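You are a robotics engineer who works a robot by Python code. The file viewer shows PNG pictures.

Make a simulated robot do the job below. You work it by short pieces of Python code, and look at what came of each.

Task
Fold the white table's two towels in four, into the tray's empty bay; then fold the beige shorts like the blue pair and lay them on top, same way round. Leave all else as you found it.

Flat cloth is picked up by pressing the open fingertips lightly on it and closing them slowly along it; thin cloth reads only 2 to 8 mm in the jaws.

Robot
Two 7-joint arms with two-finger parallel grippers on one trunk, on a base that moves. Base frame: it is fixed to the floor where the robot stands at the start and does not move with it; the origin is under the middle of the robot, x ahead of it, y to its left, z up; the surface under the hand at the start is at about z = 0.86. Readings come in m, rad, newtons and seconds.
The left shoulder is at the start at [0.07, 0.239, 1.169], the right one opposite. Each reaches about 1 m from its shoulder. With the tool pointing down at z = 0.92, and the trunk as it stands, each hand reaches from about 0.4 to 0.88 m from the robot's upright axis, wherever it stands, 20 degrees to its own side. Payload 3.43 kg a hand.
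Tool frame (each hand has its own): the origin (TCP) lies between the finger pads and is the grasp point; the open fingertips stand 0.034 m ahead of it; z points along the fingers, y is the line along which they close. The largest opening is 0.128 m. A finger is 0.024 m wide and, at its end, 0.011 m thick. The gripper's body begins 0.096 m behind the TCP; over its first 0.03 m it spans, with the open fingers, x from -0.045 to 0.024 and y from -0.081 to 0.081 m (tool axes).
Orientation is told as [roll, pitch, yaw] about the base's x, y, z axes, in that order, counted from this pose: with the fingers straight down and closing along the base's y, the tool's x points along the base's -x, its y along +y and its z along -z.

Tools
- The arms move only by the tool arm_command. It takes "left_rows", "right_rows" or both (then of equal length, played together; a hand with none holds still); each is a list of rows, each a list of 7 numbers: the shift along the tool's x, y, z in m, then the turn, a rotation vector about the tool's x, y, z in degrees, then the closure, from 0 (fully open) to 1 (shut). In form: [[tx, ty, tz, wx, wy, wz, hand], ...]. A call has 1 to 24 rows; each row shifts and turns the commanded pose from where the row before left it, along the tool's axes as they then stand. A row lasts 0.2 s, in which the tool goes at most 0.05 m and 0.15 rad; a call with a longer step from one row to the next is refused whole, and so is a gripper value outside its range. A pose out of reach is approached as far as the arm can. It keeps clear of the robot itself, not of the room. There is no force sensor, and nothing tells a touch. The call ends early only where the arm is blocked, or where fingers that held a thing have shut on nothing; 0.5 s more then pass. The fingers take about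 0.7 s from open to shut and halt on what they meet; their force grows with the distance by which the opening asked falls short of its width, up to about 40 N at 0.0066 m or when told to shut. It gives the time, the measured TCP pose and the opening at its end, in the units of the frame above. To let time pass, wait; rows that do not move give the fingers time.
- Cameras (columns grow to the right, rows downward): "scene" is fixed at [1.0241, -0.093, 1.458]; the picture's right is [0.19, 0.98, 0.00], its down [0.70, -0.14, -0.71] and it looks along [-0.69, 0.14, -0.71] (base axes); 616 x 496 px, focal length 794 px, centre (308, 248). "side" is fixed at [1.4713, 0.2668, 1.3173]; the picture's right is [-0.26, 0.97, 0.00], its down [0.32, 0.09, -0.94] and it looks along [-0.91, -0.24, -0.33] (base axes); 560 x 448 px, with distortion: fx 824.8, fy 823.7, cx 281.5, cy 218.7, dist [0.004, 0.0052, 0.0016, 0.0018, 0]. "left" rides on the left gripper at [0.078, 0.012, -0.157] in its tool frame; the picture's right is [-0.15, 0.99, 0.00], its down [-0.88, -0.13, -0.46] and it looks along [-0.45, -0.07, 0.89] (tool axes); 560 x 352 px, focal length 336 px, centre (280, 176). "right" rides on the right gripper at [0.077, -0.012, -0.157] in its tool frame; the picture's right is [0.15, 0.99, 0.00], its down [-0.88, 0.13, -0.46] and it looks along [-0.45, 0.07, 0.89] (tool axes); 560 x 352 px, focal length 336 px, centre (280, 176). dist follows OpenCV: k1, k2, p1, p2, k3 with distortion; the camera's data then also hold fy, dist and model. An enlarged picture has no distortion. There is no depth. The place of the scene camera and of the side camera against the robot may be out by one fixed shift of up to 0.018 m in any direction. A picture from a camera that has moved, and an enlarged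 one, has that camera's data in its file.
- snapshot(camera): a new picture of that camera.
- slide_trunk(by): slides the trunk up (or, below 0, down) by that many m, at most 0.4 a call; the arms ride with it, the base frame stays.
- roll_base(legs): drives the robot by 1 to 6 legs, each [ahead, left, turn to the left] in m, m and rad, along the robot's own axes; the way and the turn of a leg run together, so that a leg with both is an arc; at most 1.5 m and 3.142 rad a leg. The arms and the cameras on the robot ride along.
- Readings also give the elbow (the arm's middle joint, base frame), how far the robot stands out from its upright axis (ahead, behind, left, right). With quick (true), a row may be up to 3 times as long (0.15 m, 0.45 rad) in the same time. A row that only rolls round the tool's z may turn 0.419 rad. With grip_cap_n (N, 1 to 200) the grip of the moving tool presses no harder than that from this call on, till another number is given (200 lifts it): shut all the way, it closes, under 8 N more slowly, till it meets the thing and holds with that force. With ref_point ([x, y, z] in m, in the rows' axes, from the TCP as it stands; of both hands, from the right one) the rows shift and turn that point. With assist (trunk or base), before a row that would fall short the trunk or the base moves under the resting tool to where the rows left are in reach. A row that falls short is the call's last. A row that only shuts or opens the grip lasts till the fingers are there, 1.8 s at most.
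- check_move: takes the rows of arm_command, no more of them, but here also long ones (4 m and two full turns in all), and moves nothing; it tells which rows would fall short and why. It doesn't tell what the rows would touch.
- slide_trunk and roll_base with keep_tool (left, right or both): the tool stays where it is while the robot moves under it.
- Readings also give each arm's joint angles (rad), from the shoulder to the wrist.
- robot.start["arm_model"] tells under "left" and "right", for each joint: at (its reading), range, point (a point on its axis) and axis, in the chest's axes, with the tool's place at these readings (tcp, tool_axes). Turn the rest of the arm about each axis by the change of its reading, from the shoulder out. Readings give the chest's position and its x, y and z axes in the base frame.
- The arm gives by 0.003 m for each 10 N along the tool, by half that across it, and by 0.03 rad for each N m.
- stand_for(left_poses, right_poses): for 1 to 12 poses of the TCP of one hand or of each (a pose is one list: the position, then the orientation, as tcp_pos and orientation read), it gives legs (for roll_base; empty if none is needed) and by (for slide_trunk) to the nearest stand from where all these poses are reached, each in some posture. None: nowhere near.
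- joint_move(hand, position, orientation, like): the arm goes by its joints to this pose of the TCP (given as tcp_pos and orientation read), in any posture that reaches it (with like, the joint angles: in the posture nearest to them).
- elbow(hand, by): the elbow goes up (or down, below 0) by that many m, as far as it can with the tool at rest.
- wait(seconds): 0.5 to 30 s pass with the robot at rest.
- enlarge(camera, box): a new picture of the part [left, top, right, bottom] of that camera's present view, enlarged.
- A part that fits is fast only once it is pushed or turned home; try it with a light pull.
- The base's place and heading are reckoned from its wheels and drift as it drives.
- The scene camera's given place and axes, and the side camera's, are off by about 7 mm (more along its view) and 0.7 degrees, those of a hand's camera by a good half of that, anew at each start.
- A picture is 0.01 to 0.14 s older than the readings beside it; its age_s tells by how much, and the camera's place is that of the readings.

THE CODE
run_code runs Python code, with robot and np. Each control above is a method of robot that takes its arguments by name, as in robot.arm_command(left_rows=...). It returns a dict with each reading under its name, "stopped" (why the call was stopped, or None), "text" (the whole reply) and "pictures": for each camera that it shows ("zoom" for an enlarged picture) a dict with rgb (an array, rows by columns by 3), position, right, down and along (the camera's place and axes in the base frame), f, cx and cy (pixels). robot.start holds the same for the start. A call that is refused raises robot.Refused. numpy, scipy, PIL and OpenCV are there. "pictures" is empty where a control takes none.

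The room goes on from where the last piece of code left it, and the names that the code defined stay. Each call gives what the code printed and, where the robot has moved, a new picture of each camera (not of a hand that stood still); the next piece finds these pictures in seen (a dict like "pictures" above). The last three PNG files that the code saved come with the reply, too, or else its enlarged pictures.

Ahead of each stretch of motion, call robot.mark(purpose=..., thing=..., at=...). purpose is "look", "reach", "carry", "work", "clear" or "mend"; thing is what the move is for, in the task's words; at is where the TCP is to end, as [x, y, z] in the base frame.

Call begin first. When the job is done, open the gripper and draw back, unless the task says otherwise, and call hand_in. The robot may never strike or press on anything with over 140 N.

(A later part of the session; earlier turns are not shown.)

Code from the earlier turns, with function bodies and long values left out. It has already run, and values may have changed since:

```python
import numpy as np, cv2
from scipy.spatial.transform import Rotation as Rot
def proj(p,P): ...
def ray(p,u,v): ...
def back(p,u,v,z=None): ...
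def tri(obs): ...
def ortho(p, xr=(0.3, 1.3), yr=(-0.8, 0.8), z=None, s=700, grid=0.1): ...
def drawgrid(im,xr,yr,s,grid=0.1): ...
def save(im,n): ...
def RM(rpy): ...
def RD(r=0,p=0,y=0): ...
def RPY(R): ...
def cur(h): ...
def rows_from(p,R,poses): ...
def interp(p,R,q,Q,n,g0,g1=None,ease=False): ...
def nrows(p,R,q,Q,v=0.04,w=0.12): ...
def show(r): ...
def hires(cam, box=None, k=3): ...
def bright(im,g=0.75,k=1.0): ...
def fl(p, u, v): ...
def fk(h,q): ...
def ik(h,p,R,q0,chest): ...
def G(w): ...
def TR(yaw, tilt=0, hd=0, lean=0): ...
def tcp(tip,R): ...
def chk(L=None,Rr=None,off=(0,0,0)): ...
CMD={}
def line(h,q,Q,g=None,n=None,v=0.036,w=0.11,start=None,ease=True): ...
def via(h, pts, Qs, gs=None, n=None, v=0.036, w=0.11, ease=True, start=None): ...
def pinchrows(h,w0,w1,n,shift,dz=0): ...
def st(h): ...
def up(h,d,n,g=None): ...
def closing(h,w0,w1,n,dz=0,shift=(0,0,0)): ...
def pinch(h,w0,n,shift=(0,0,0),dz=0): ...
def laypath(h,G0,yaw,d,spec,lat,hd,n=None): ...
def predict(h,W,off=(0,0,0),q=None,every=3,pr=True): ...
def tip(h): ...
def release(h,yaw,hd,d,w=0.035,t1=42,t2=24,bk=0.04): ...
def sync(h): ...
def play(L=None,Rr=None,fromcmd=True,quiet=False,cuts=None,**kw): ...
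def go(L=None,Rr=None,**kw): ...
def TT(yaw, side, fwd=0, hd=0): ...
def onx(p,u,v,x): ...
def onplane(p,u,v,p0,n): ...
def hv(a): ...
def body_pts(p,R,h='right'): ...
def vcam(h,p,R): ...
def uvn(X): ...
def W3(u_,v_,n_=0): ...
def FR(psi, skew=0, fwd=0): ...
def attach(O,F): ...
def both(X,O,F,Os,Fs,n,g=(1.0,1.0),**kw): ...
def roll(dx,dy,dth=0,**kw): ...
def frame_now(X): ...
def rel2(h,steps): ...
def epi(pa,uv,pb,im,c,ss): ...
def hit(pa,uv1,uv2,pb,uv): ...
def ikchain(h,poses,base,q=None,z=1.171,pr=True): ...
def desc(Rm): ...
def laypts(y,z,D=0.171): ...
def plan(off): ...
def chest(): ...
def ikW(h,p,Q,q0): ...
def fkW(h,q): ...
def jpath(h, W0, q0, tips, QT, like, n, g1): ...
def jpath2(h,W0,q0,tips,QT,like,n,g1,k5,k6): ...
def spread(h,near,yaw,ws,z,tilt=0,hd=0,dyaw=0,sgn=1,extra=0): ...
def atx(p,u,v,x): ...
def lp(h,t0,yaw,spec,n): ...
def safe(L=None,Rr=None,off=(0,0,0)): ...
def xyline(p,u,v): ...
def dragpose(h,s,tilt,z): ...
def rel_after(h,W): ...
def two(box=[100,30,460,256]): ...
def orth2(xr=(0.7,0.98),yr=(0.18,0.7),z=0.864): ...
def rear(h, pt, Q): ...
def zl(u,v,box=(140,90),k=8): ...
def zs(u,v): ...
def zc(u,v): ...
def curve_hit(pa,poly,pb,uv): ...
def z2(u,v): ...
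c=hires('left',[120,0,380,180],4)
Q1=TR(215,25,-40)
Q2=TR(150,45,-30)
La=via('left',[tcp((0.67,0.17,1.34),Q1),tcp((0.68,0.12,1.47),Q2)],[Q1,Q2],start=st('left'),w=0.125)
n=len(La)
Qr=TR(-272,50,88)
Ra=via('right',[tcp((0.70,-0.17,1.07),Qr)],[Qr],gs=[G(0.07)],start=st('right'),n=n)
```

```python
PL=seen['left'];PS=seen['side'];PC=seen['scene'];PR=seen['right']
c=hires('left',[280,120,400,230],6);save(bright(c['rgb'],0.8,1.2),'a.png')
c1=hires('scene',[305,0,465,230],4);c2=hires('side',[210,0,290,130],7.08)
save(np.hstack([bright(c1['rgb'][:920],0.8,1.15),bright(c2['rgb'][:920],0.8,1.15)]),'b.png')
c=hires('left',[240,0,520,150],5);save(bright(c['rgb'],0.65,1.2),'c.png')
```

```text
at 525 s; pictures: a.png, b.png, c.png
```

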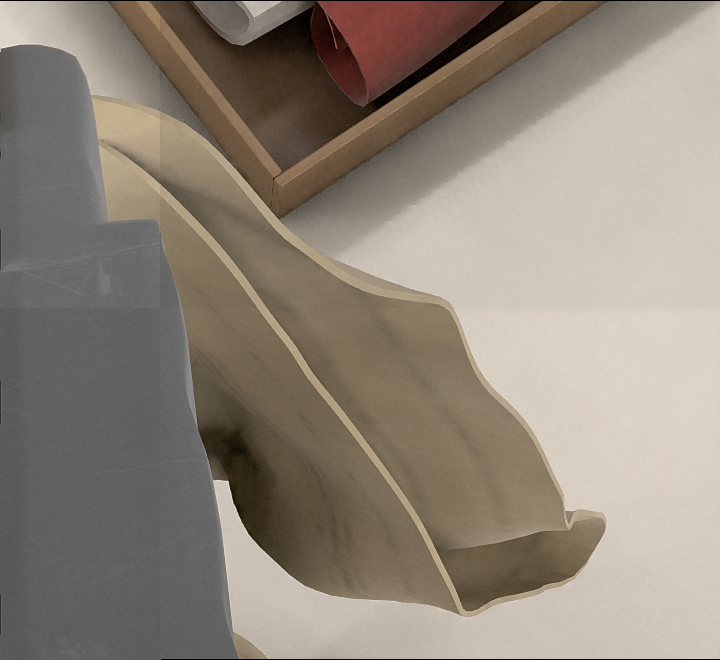

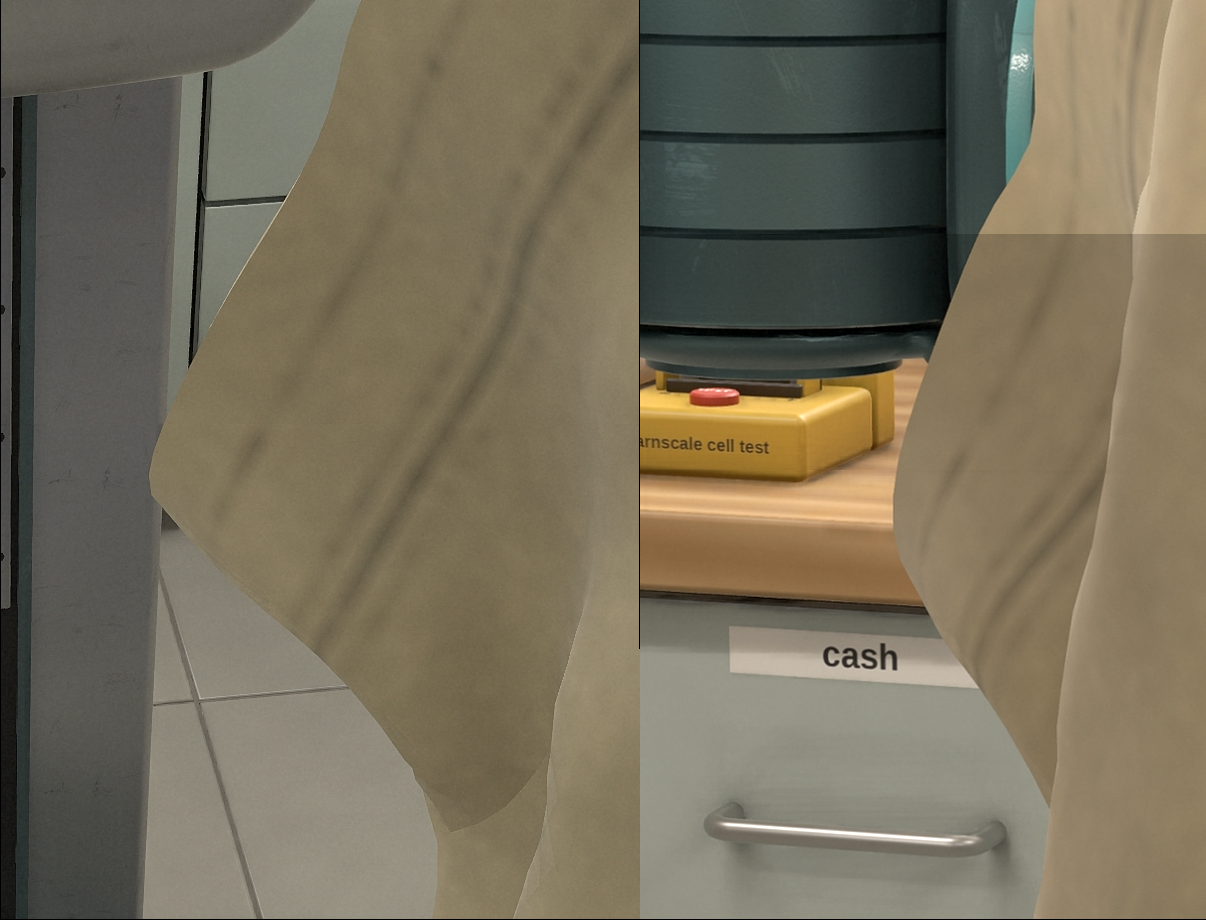

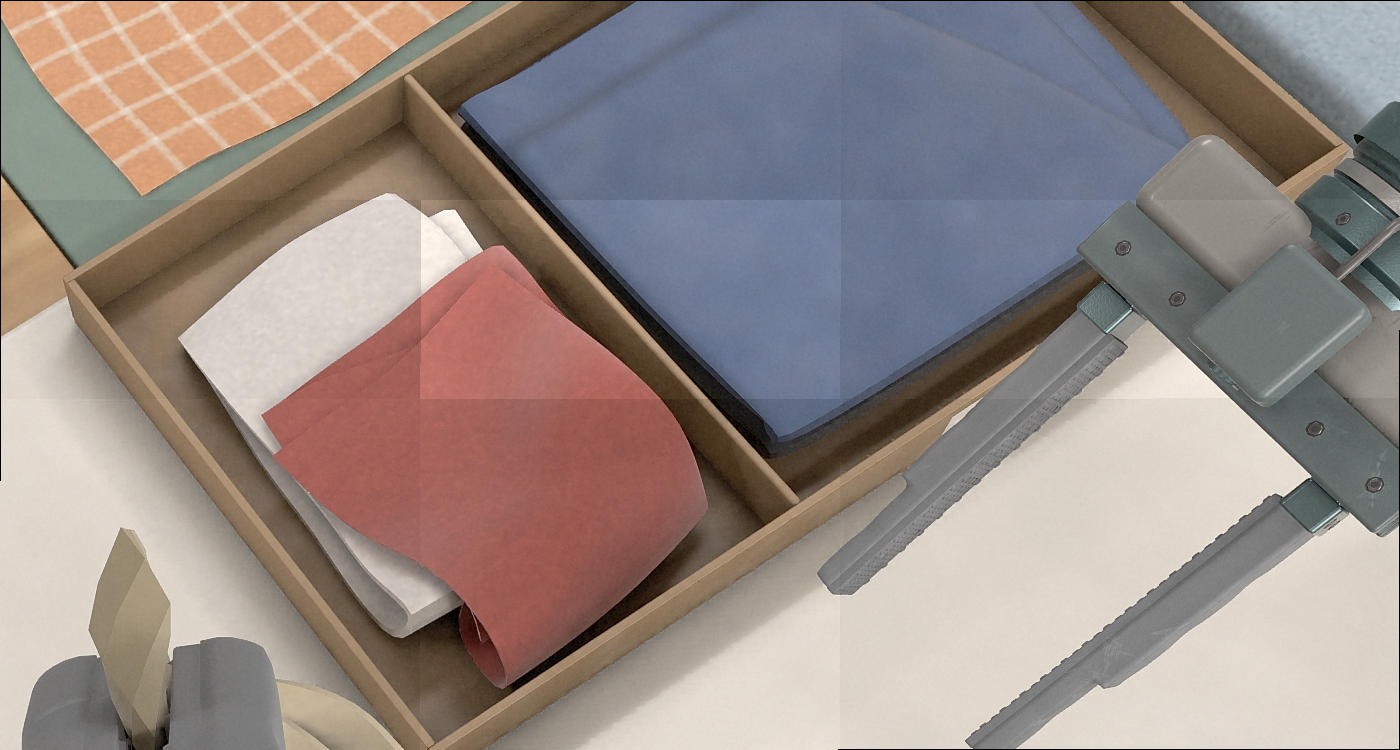

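```python
def ql(u,v): return (PL,280+(u+.5)/6-.5,120+(v+.5)/6-.5)
def qc(u,v): return (PC,305+(u+.5)/4-.5,(v+.5)/4-.5)
def qs(u,v): return (PS,210+(u-640+.5)/7.08-.5,(v+.5)/7.08-.5)
print(tri([qc(150,485),qs(895,530)]))
B,e=tri([qc(150,480),ql(603,520)]);print(B,e)
for uv in [(570,525),(465,612),(570,580),(450,303)]:
    d=ray(*ql(*uv));print(uv,[back(*ql(*uv),z).round(3) for z in (1.13,1.15,1.17)])
print(proj(PR,B))
c=hires('left',[340,190,390,232],18);save(bright(c['rgb'],0.7,1.2),'a.png')
c=hires('right',[205,120,365,300],5);save(bright(c['rgb'][::-1,::-1],0.7,1.2),'b.png')
```

```text
(array([0.63930555, 0.00384202, 1.17115593]), [0.0013365218170280982, 0.001336521817028267])
[0.63561295 0.00658036 1.16671838] [0.0026668684016554482, 0.0026668684016554873]
(570, 525) [array([0.643, 0.006, 1.13 ]), array([0.641, 0.012, 1.15 ]), array([0.64 , 0.017, 1.17 ])]
(465, 612) [array([0.641, 0.043, 1.13 ]), array([0.64 , 0.047, 1.15 ]), array([0.639, 0.051, 1.17 ])]
(570, 580) [array([0.632, 0.016, 1.13 ]), array([0.631, 0.021, 1.15 ]), array([0.63 , 0.026, 1.17 ])]
(450, 303) [array([ 0.709, -0.008,  1.13 ]), array([ 0.705, -0.002,  1.15 ]), array([0.701, 0.004, 1.17 ])]
[[321.41841193 292.0738362 ]]
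at 525 s; pictures: a.png, b.png
```

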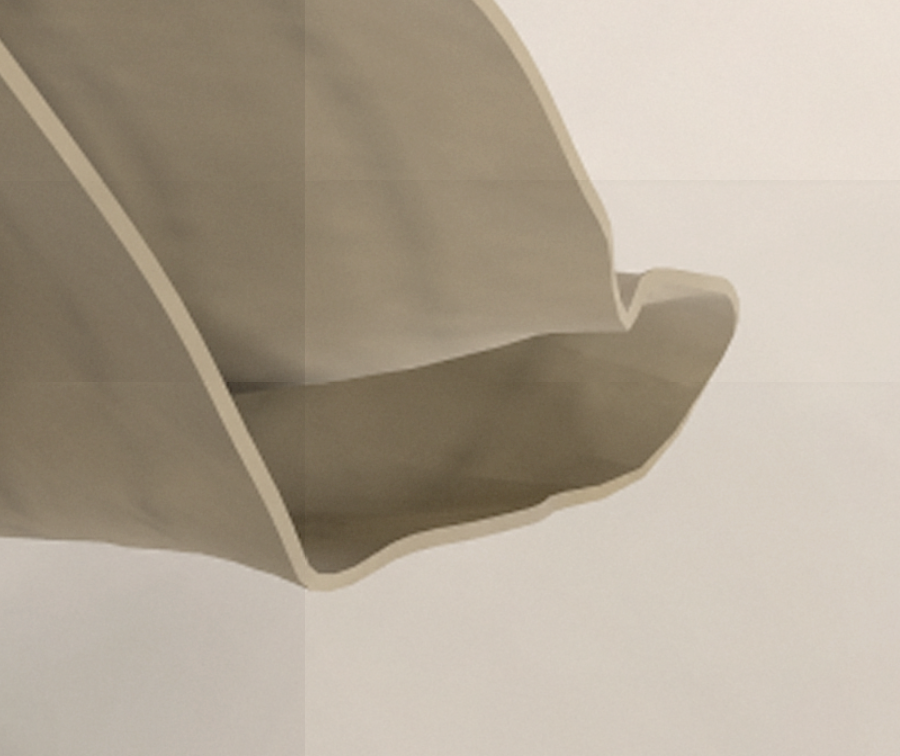

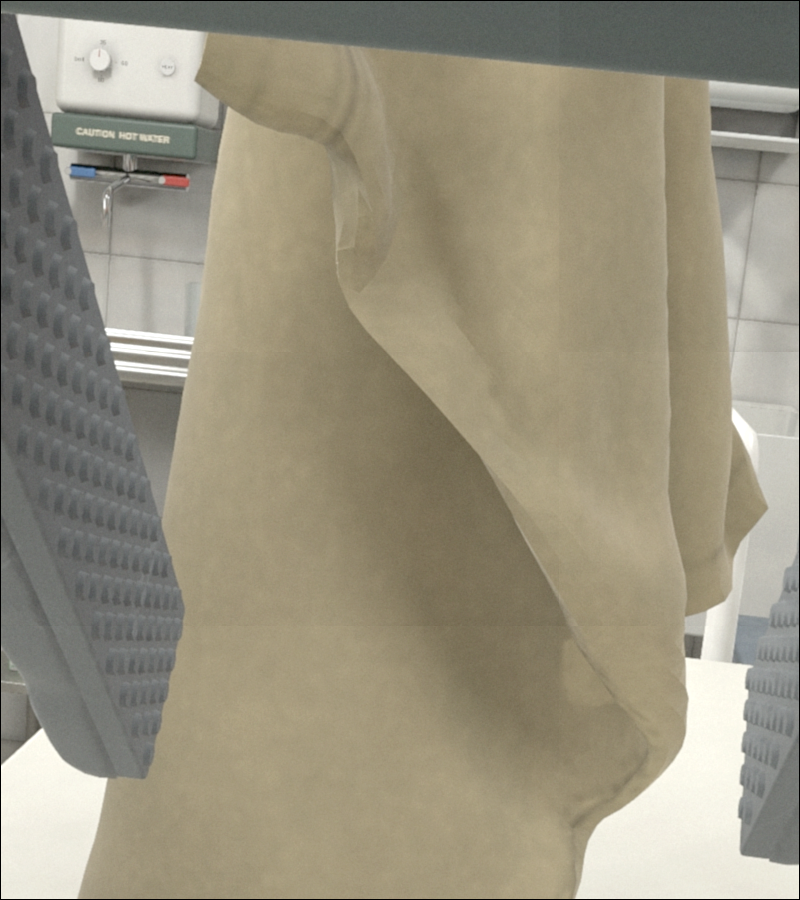

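```python
Qr=TR(-290,62,70)
Ra=via('right',[tcp((0.612,-0.065,1.195),Qr)],[Qr],gs=[G(0.08)],start=st('right'))
print(len(Ra));safe(None,Ra);chk(None,Ra)
robot.mark(purpose='reach',thing='beige shorts',at=[float(x) for x in Ra[-1][0]])
r=go(None,Ra)
c=hires('right',[200,60,370,290],4);save(bright(c['rgb'][::-1,::-1],0.7,1.2),'b.png')
```

```text
6
right lowest elbow [ 0.38 -0.53  1.19] end [ 0.34 -0.55  1.23] maxerr 0.0 
  qmin [ 1.62  1.   -1.42  1.61  2.08 -1.19 -0.94] 
  qmax [ 1.82  1.09 -1.4   2.09  2.31 -0.76 -0.24]
every row is in reach
t 526.9 stopped None
left [0.6613, 0.1321, 1.4943] [  0.5  44.7 150.8] w 0.0042 q [2.236, 0.429, -1.157, 1.368, -1.477, 1.653, 0.572] el [0.421, 0.443, 1.43]
right [0.6023, -0.0931, 1.2113] [  0.7 -61.8  69.1] w 0.0804 q [1.815, 1.091, -1.422, 2.093, 2.066, -0.764, -0.227] el [0.338, -0.553, 1.231]
base [0.04, 0.0481, 0.008] chest [0.0503, 0.0488, 1.1714]
right err mm [0.6 0.1 0.3] deg [-0.1  0.4 -0.3]
at 529 s; pictures: scene, right, side, b.png
```

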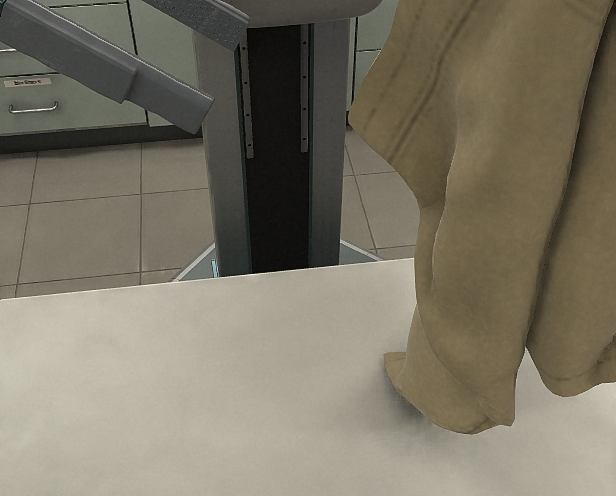

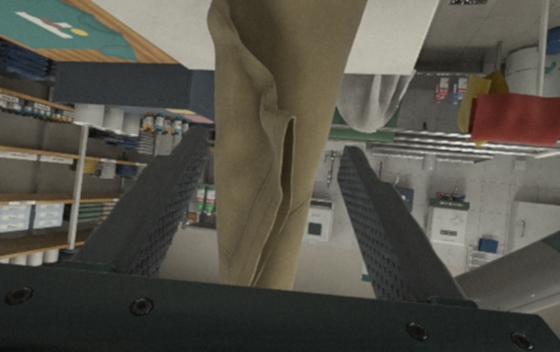

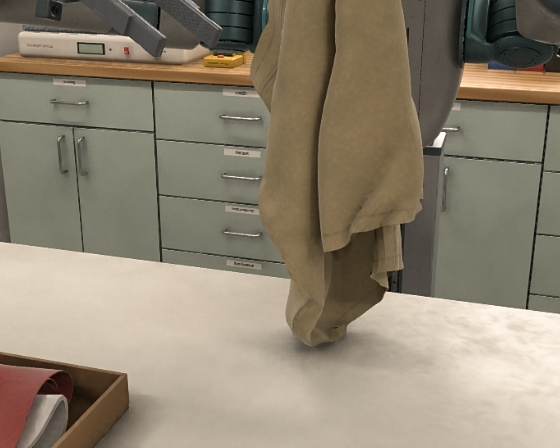

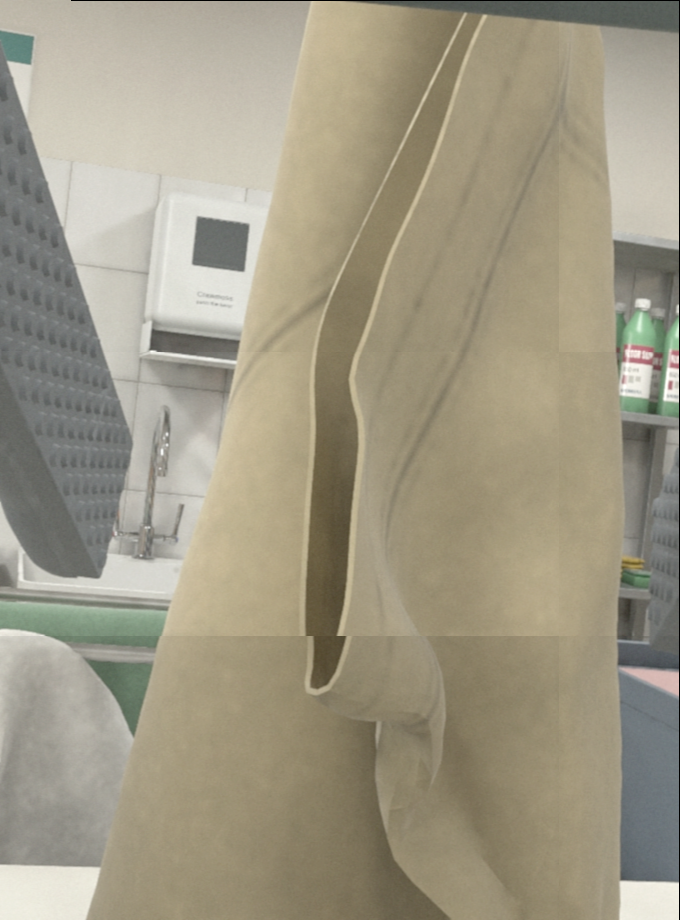

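```python
PR=robot.snapshot(camera='right')['pictures']['right'];PC=robot.snapshot(camera='scene')['pictures']['scene'];PS=robot.snapshot(camera='side')['pictures']['side'];PL=robot.snapshot(camera='left')['pictures']['left']
c=hires('right',[245,80,315,160],11);a1=bright(c['rgb'][::-1,::-1],0.7,1.2)
c=hires('left',[300,160,390,240],11);a2=bright(c['rgb'],0.7,1.2)
save(np.hstack([a1,a2]),'a.png')
c1=hires('scene',[330,0,490,230],4);c2=hires('side',[230,0,310,130],7.08)
save(np.hstack([bright(c1['rgb'][:920],0.8,1.15),bright(c2['rgb'][:920],0.8,1.15)]),'b.png')
print(tri([(PR,291,117),(PC,349,122)]),tri([(PR,291,117),(PS,251,70)]))
```

```text
(array([0.63024888, 0.0096696 , 1.16099822]), [0.0005773628294230049, 0.0005773628294230963]) (array([0.6271051 , 0.00487155, 1.16828315]), [0.00686184201335571, 0.006861842013355465])
at 529 s; pictures: a.png, b.png
```

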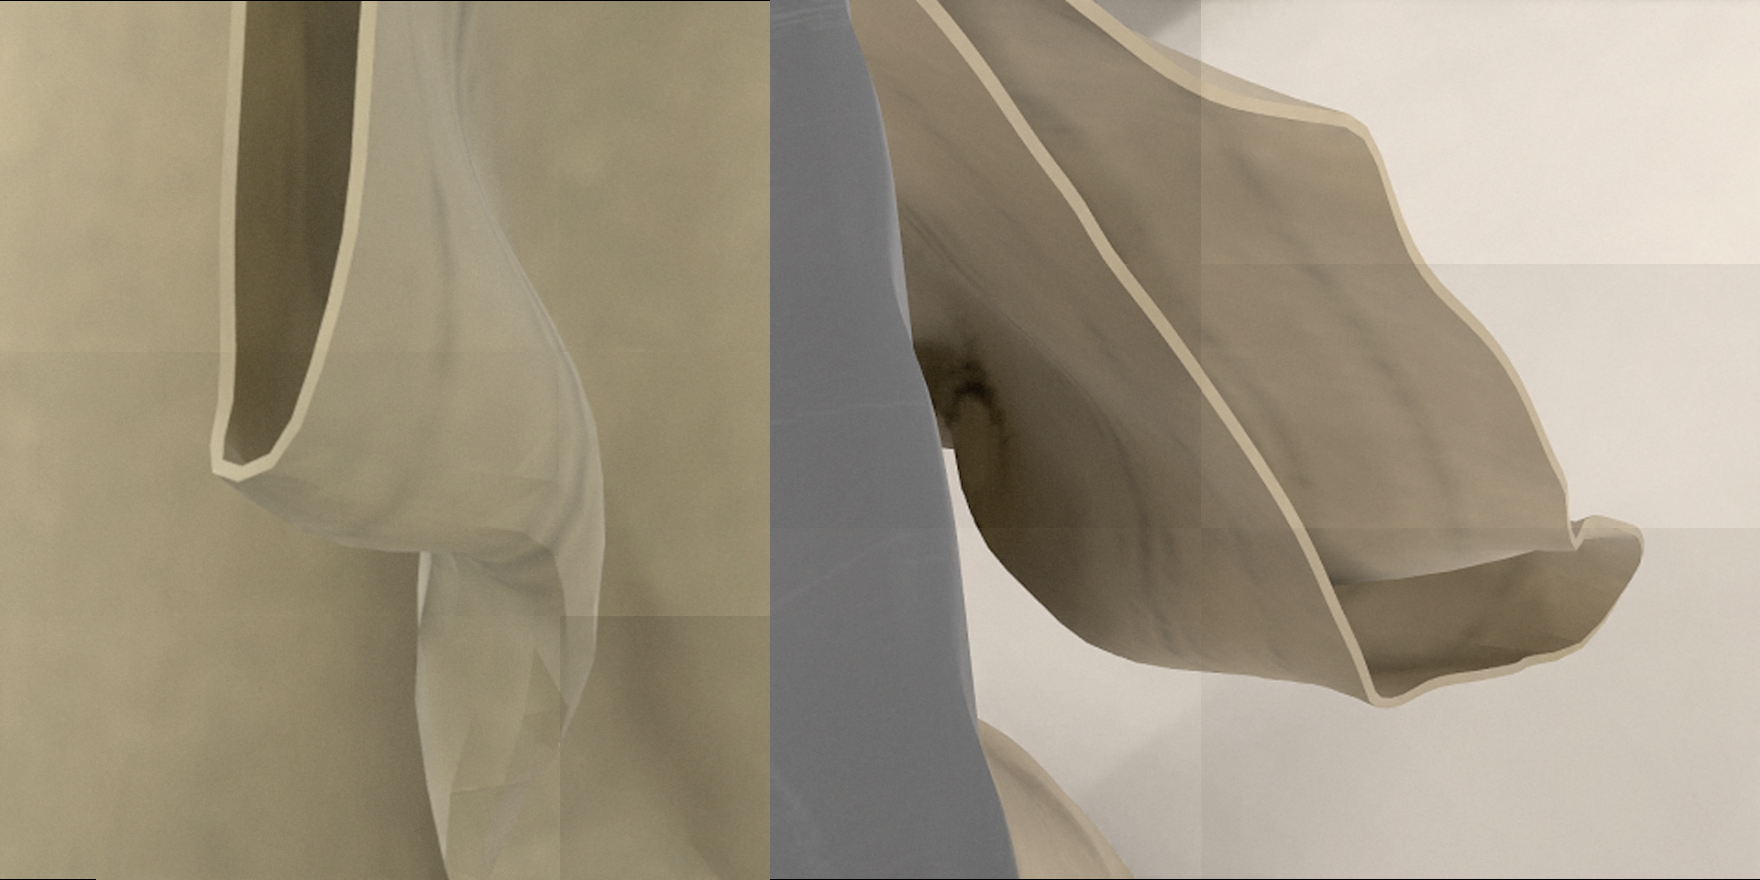

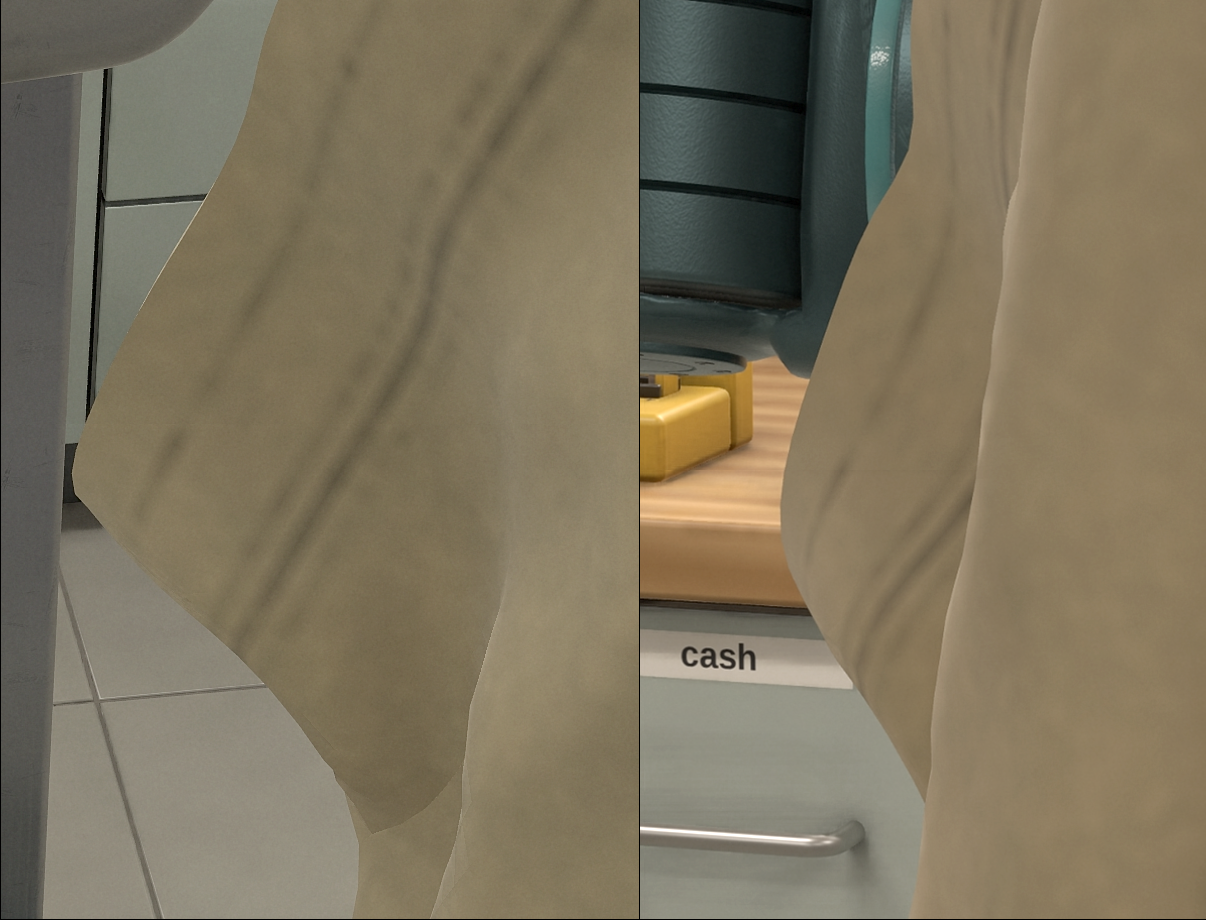

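```python
def rc(u,v): return (PC,330+(u+.5)/4-.5,(v+.5)/4-.5)
def rr(u,v): return (PR,315-(u+.5)/11-.5,160-(v+.5)/11-.5)
def rl(u,v): return (PL,300+(u-770+.5)/11-.5,160+(v+.5)/11-.5)
print('corner',tri([rr(240,475),rl(1640,545)]),tri([rr(240,475),rc(75,488)]))
print('seam 5cm',tri([rr(545,545),rc(243,647)]))
print('seam 2cm',tri([rr(375,530),rc(135,545)]))
print('band line',tri([rr(550,330),rc(335,470)]))
print('edge kink far',tri([(PR,370-352/4-.5,290-378/4-.5),rc(215,185)]),tri([(PR,370-352/4-.5,290-378/4-.5),rl(1578,545)]))
print('edge kink near',tri([(PR,370-322/4-.5,290-315/4-.5),rl(1385,703)]))
print(PR['position'])
```

```text
corner (array([0.63238669, 0.01235614, 1.15938785]), [0.002311005969993934, 0.002311005969994025]) (array([0.62888956, 0.00960847, 1.16031375]), [0.0005837170670468622, 0.0005837170670468515])
seam 5cm (array([0.66148317, 0.02871764, 1.15176267]), [0.00021171324624495705, 0.0002117132462446307])
seam 2cm (array([0.64151388, 0.01608628, 1.15626092]), [0.0017165669276203528, 0.001716566927620099])
band line (array([0.65962386, 0.04007417, 1.17371511]), [0.0068613029253781765, 0.006861302925378315])
edge kink far (array([0.63749843, 0.02594279, 1.22319544]), [0.0046036901811768085, 0.004603690181176519]) (array([0.636524  , 0.03572022, 1.22731429]), [0.0012514518627059056, 0.0012514518627059275])
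edge kink near (array([0.63511043, 0.06811764, 1.2431455 ]), [0.0019695949511480087, 0.0019695949511484953])
[ 0.5539 -0.2617  1.2166]
at 529 s; pictures: none, as the robot has not moved
```

```python
Bc=np.array([0.630,0.010,1.160])
s_=np.array([0.032,0.019,-0.008]);s_/=np.linalg.norm(s_);e_=np.array([0.008,0.023,0.067]);e_/=np.linalg.norm(e_)
for hd,tl in [(45,72),(50,70),(55,68)]:
    Qr=TR(hd-360,tl,hd)
    tp=Bc+0.036*s_+0.019*e_
    pre=tp-0.055*Qr[:,2]
    Ra=via('right',[tcp(pre,Qr)],[Qr],gs=[G(0.06)],start=st('right'))
    Rb=via('right',[tcp(tp,Qr)],[Qr],start=Ra[-1],n=3)
    print(hd,tp.round(3),pre.round(3),len(Ra));safe(None,Ra+Rb);chk(None,Ra+Rb)
```

```text
45 [0.662 0.034 1.17 ] [ 0.625 -0.003  1.187] 5
right lowest elbow [ 0.44 -0.48  1.2 ] end [ 0.44 -0.48  1.2 ] maxerr 0.0 
  qmin [ 1.63  0.82 -1.49  2.16  0.77 -0.88 -0.06] 
  qmax [ 1.85  1.09 -1.34  2.43  1.92 -0.61  1.08]
every row is in reach
50 [0.662 0.034 1.17 ] [ 0.629 -0.005  1.189] 4
right lowest elbow [ 0.43 -0.49  1.21] end [ 0.43 -0.49  1.21] maxerr 0.0 
  qmin [ 1.67  0.84 -1.48  2.16  0.94 -0.76 -0.05] 
  qmax [ 1.84  1.09 -1.38  2.36  1.91 -0.61  0.92]
every row is in reach
55 [0.662 0.034 1.17 ] [ 0.633 -0.008  1.191] 3
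right lowest elbow [ 0.42 -0.49  1.22] end [ 0.42 -0.49  1.22] maxerr 0.0 
  qmin [ 1.73  0.86 -1.48  2.15  1.14 -0.67 -0.02] 
  qmax [ 1.84  1.07 -1.44  2.28  1.89 -0.61  0.72]
every row is in reach
at 529 s; pictures: scene, side
```

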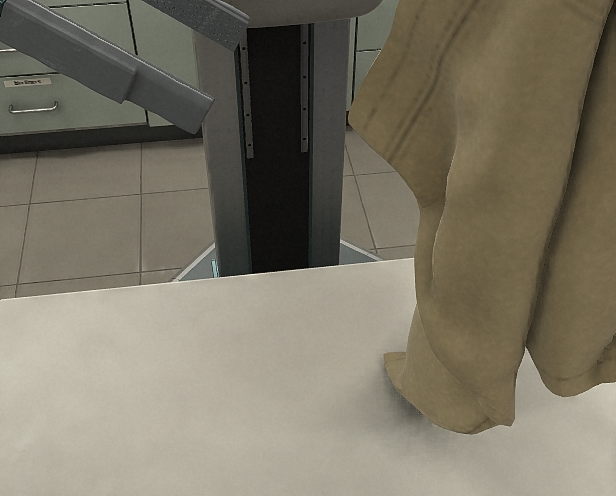

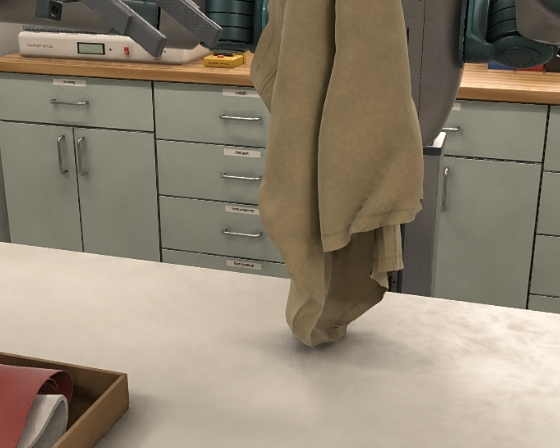

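```python
Qr=TR(47-360,72,47)
tp=np.array([0.657,0.035,1.171]);pre=tp-0.055*Qr[:,2]
Ra=via('right',[tcp(pre,Qr),tcp(tp,Qr)],[Qr,Qr],gs=[G(0.055),G(0.05)],start=st('right'),n=8)
safe(None,Ra);chk(None,Ra)
robot.mark(purpose='reach',thing='beige shorts',at=[float(x) for x in Ra[-1][0]])
r=go(None,Ra)
c=hires('right',[200,80,370,290],4);save(bright(c['rgb'][::-1,::-1],0.7,1.2),'b.png')
```

```text
right lowest elbow [ 0.43 -0.48  1.2 ] end [ 0.43 -0.48  1.2 ] maxerr 0.0 
  qmin [ 1.64  0.83 -1.49  2.14  0.8  -0.84 -0.11] 
  qmax [ 1.85  1.1  -1.35  2.42  1.97 -0.6   1.05]
every row is in reach
t 531.0 stopped None
left [0.6612, 0.1325, 1.4943] [  0.6  44.7 150.8] w 0.0042 q [2.236, 0.431, -1.157, 1.374, -1.477, 1.653, 0.576] el [0.421, 0.444, 1.431]
right [0.6359, 0.0115, 1.1814] [ -0.2 -71.8  47. ] w 0.0504 q [1.724, 0.838, -1.475, 2.332, 0.761, -0.796, 1.112] el [0.426, -0.484, 1.223]
base [0.04, 0.0481, 0.008] chest [0.0507, 0.0492, 1.1722]
right err mm [ 1.   0.1 -0.1] deg [-0.2  0.1 -0.2]
at 534 s; pictures: scene, right, side, b.png
```

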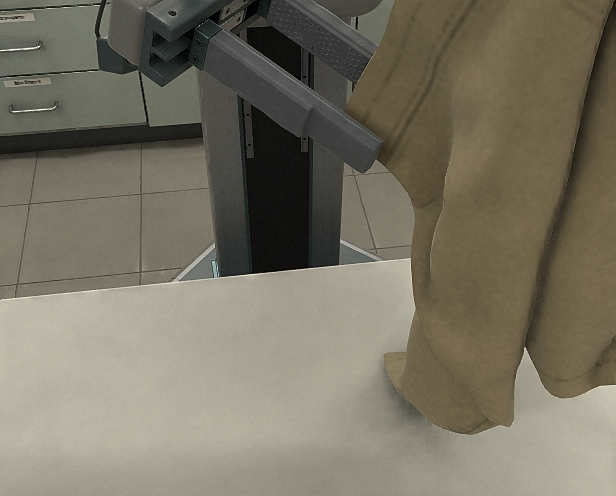

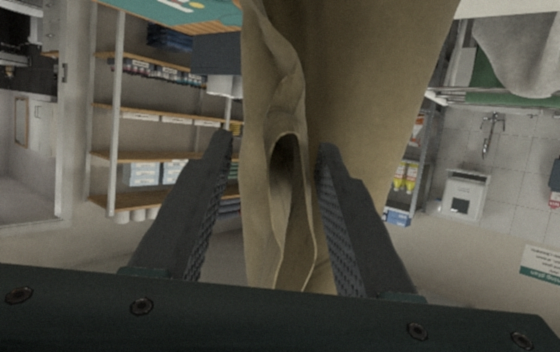

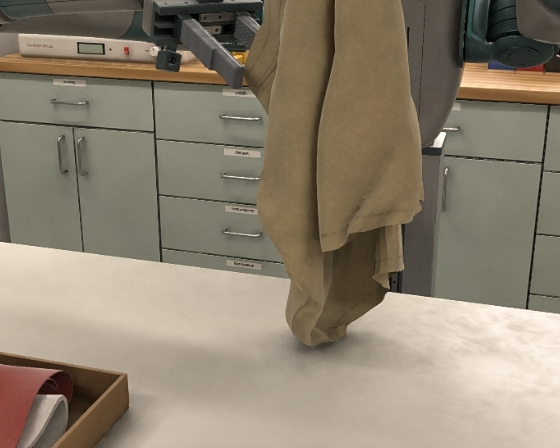

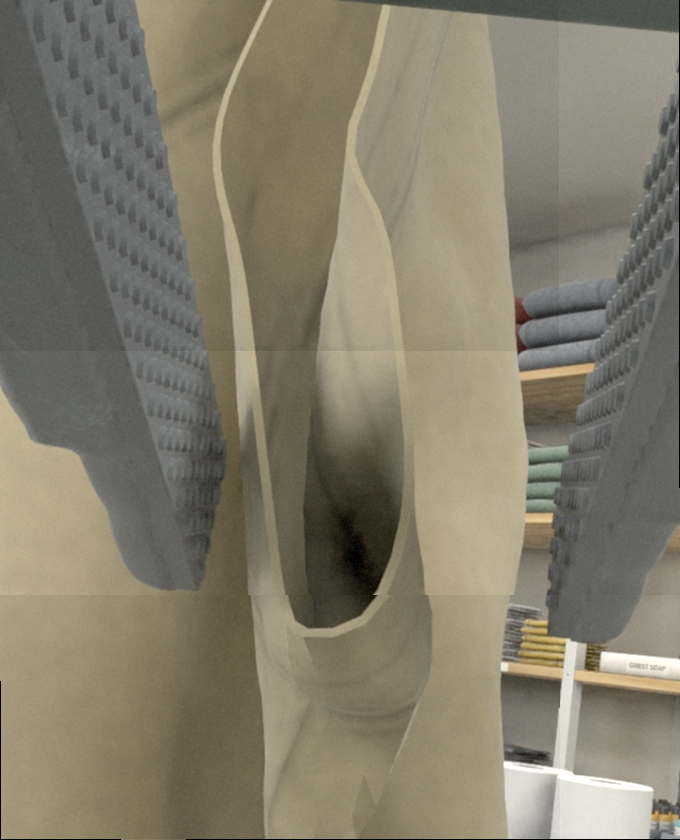

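```python
p,Q=CMD['right']
p=p+np.array([-0.002,0.002,-0.002])
robot.mark(purpose='reach',thing='beige shorts',at=[float(x) for x in p])
r=go(None,[(p,Q,G(0.03)),(p,Q,1.0)],grip_cap_n=40)
c=hires('right',[220,60,350,250],4);save(bright(c['rgb'][::-1,::-1],0.7,1.2),'b.png')
```

```text
t 534.9 stopped None
left [0.6612, 0.1326, 1.4943] [  0.6  44.7 150.9] w 0.0042 q [2.236, 0.431, -1.157, 1.372, -1.477, 1.653, 0.576] el [0.421, 0.444, 1.43]
right [0.6337, 0.0134, 1.1792] [  0.  -71.7  46.7] w 0.0036 q [1.719, 0.834, -1.473, 2.337, 0.752, -0.803, 1.121] el [0.428, -0.483, 1.222]
base [0.04, 0.0481, 0.008] chest [0.0506, 0.0492, 1.1722]
right err mm [ 0.8  0.  -0.3] deg [-0.2  0.2 -0.3]
at 537 s; pictures: scene, right, side, b.png
```

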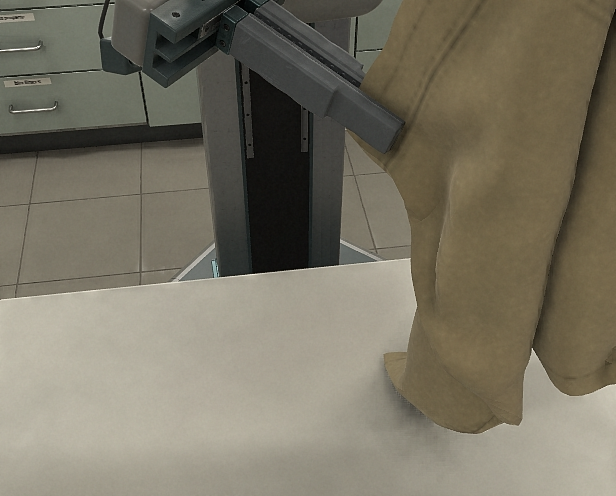

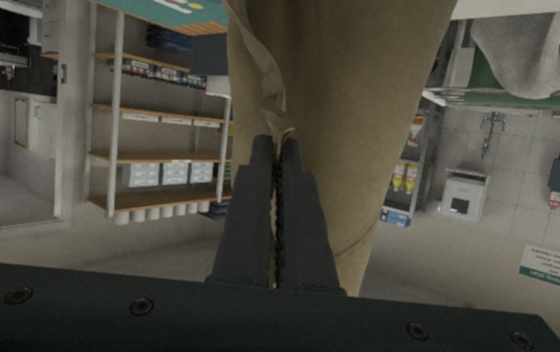

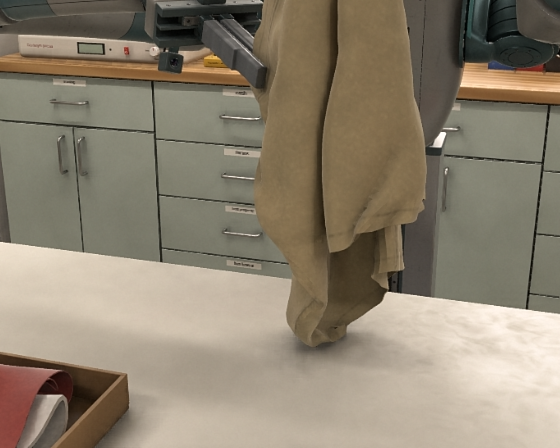

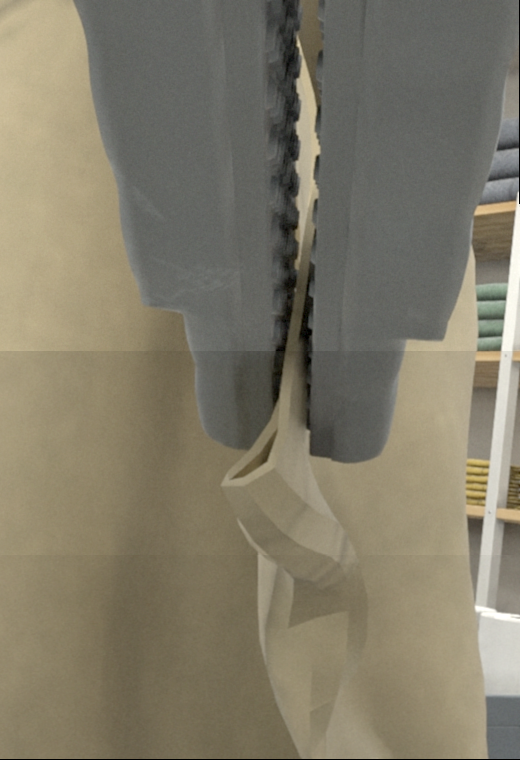

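```python
def RLphi(phi,psi=-2.5):
    d=np.array([-.7071,-.7071,0]);n=np.array([0,0,1.]);c,s=np.cos(np.radians(54)),np.sin(np.radians(54))
    z=c*d-s*n;x=-s*d-c*n;M=np.stack([x,np.cross(z,x),z],1)
    M=Rot.from_matrix(M).as_matrix()
    return Rot.from_euler('z',psi,degrees=True).as_matrix()@Rot.from_euler('y',-phi,degrees=True).as_matrix()@M
def RRf(f,side=8,psi=-2.5): return Rot.from_euler('z',psi,degrees=True).as_matrix()@Rot.from_euler('y',-f,degrees=True).as_matrix()@TR(90,side,90)
print(RLphi(75)[:,2].round(2),RRf(25)[:,2].round(2),np.linalg.norm(tip('left')-tip('right')))
from scipy.spatial.transform import Slerp
def twohand(cs,us,ds,QL,QR,n,g=(1.,1.)):
    # centre path cs, unit direction right->left us, distance ds, orientations; lists start with the present state
    from scipy.interpolate import PchipInterpolator as PI
    cs=np.array(cs,float);us=np.array(us,float);k=len(cs)
    seg=[max(np.linalg.norm(cs[i+1]-cs[i])+0.5*ds[i]*np.linalg.norm(us[i+1]-us[i]),0.33*Rot.from_matrix(QL[i].T@QL[i+1]).magnitude(),0.33*Rot.from_matrix(QR[i].T@QR[i+1]).magnitude(),1e-3) for i in range(k-1)]
    T=np.r_[0,np.cumsum(seg)];s=np.arange(1,n+1)/n;s=0.7*s+0.3*(0.5-0.5*np.cos(np.pi*s));t=np.minimum(s*T[-1],T[-1])
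    C=PI(T,cs)(t);U=PI(T,us)(t);U/=np.linalg.norm(U,axis=1)[:,None];D=np.interp(t,T,ds)
    A=Slerp(T,Rot.from_matrix(np.array(QL)))(t).as_matrix();B=Slerp(T,Rot.from_matrix(np.array(QR)))(t).as_matrix()
    return [(tcp(C[i]+U[i]*D[i]/2,A[i]),A[i],g[0]) for i in range(n)],[(tcp(C[i]-U[i]*D[i]/2,B[i]),B[i],g[1]) for i in range(n)]
def now2():
    a,b=tip('left'),tip('right');D=np.linalg.norm(a-b);return (a+b)/2,(a-b)/D,D,CMD['left'][1],CMD['right'][1]
c0,u0,D0,QL0,QR0=now2()
uy=hv(87.5)
La,Ra=twohand([c0,(0.62,0.06,1.37),(0.50,0.05,1.37)],[u0,(0.05,0.8,0.6),uy],[D0,0.31,0.315],[QL0,RLphi(85),RLphi(80)],[QR0,TR(70,48,55),RRf(28)],16)
safe(La,Ra);chk(La,Ra)
```

```text
[ 0.66 -0.44 -0.61] [ 0.42  0.12 -0.9 ] 0.31323314000916286
left lowest elbow [0.33 0.62 1.34] end [0.33 0.62 1.34] maxerr 0.0 
  qmin [ 2.17  0.45 -1.15  1.39 -1.54  1.46  0.64] 
  qmax [ 2.23  0.93 -1.01  2.23 -1.37  1.64  1.93]
right lowest elbow [ 0.42 -0.49  1.24] end [ 0.32 -0.44  1.45] maxerr 0.0 
  qmin [ 1.78  0.7  -1.54  1.9   0.88 -1.75 -0.21] 
  qmax [ 2.51  0.94 -1.41  2.31  2.09 -0.72  1.02]
every row is in reach
at 537 s; pictures: scene, side
```

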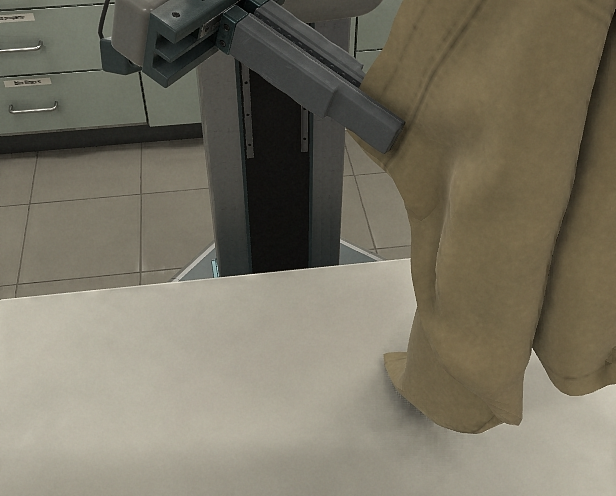

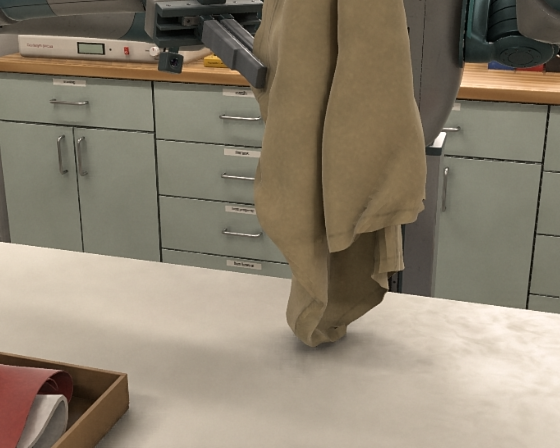

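```python
robot.mark(purpose='work',thing='beige shorts',at=[float(x) for x in Ra[-1][0]])
r=go(La,Ra)
```

```text
t 540.8 stopped None
left [0.4845, 0.2237, 1.389] [  51.7   27.1 -142.3] w 0.0039 q [2.18, 0.93, -1.005, 2.232, -1.374, 1.485, 1.932] el [0.33, 0.618, 1.346]
right [0.479, -0.1098, 1.3996] [-27.9  -7.1  91.2] w 0.0036 q [2.569, 0.703, -1.496, 1.902, 2.114, -1.7, -0.241] el [0.306, -0.44, 1.467]
base [0.04, 0.0481, 0.008] chest [0.049, 0.0501, 1.1724]
left err mm [1.6 1.2 0.3] deg [-0.2  0.3  0. ]
right err mm [ 1.9  1.6 -0.1] deg [ 0.   0.3 -0. ]
at 541 s; pictures: scene, right, left, side
```

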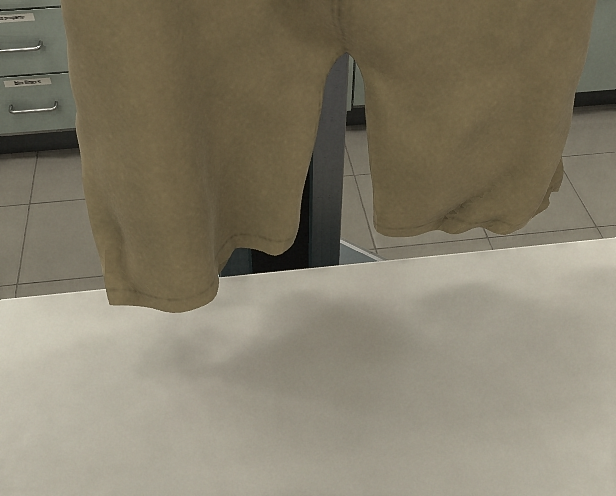

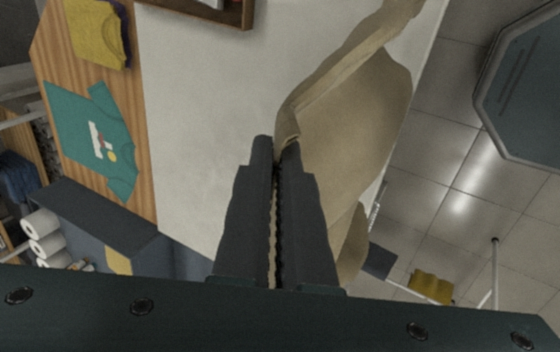

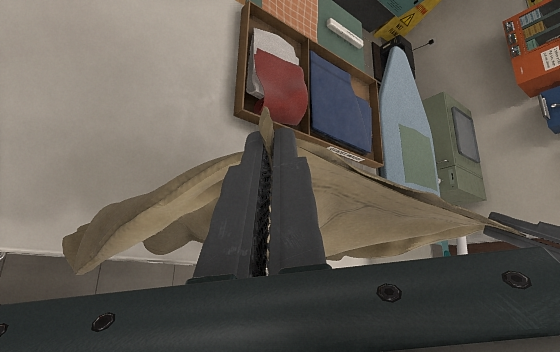

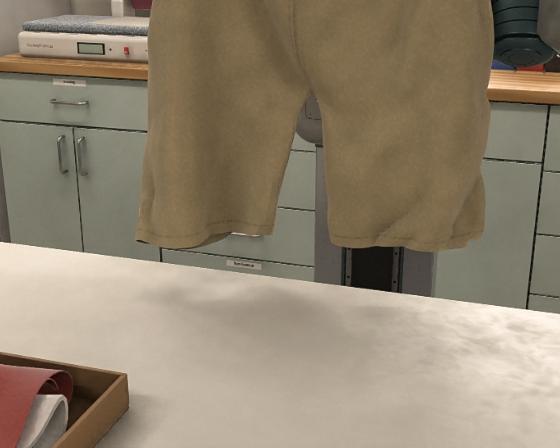

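```python
PL=seen['left'];PS=seen['side'];PC=seen['scene'];PR=seen['right']
for nm,a,b in [('crotch',(346,54),(312,95)),('R hem out',(108,304),(135,240)),('R hem in',(291,251),(272,235)),('L hem in',(375,235),(329,246)),('L hem out',(556,192),(484,238))]:
    X,e=tri([(PC,*a),(PS,*b)]);print(nm,X.round(3),np.round(e,3))
c=hires('left',[280,30,400,180],7);save(bright(np.rot90(c['rgb'],1),0.65,1.2),'a.png')
c=hires('left',[50,110,520,290],3);save(bright(c['rgb'],0.75,1.2),'b.png')
```

```text
crotch [0.49  0.042 1.124] [0.001 0.001]
R hem out [ 0.546 -0.178  0.933] [0.001 0.001]
R hem in [ 0.515 -0.006  0.942] [0.005 0.005]
L hem in [0.508 0.072 0.935] [0. 0.]
L hem out [0.498 0.258 0.956] [0.006 0.006]
at 552 s; pictures: a.png, b.png
```

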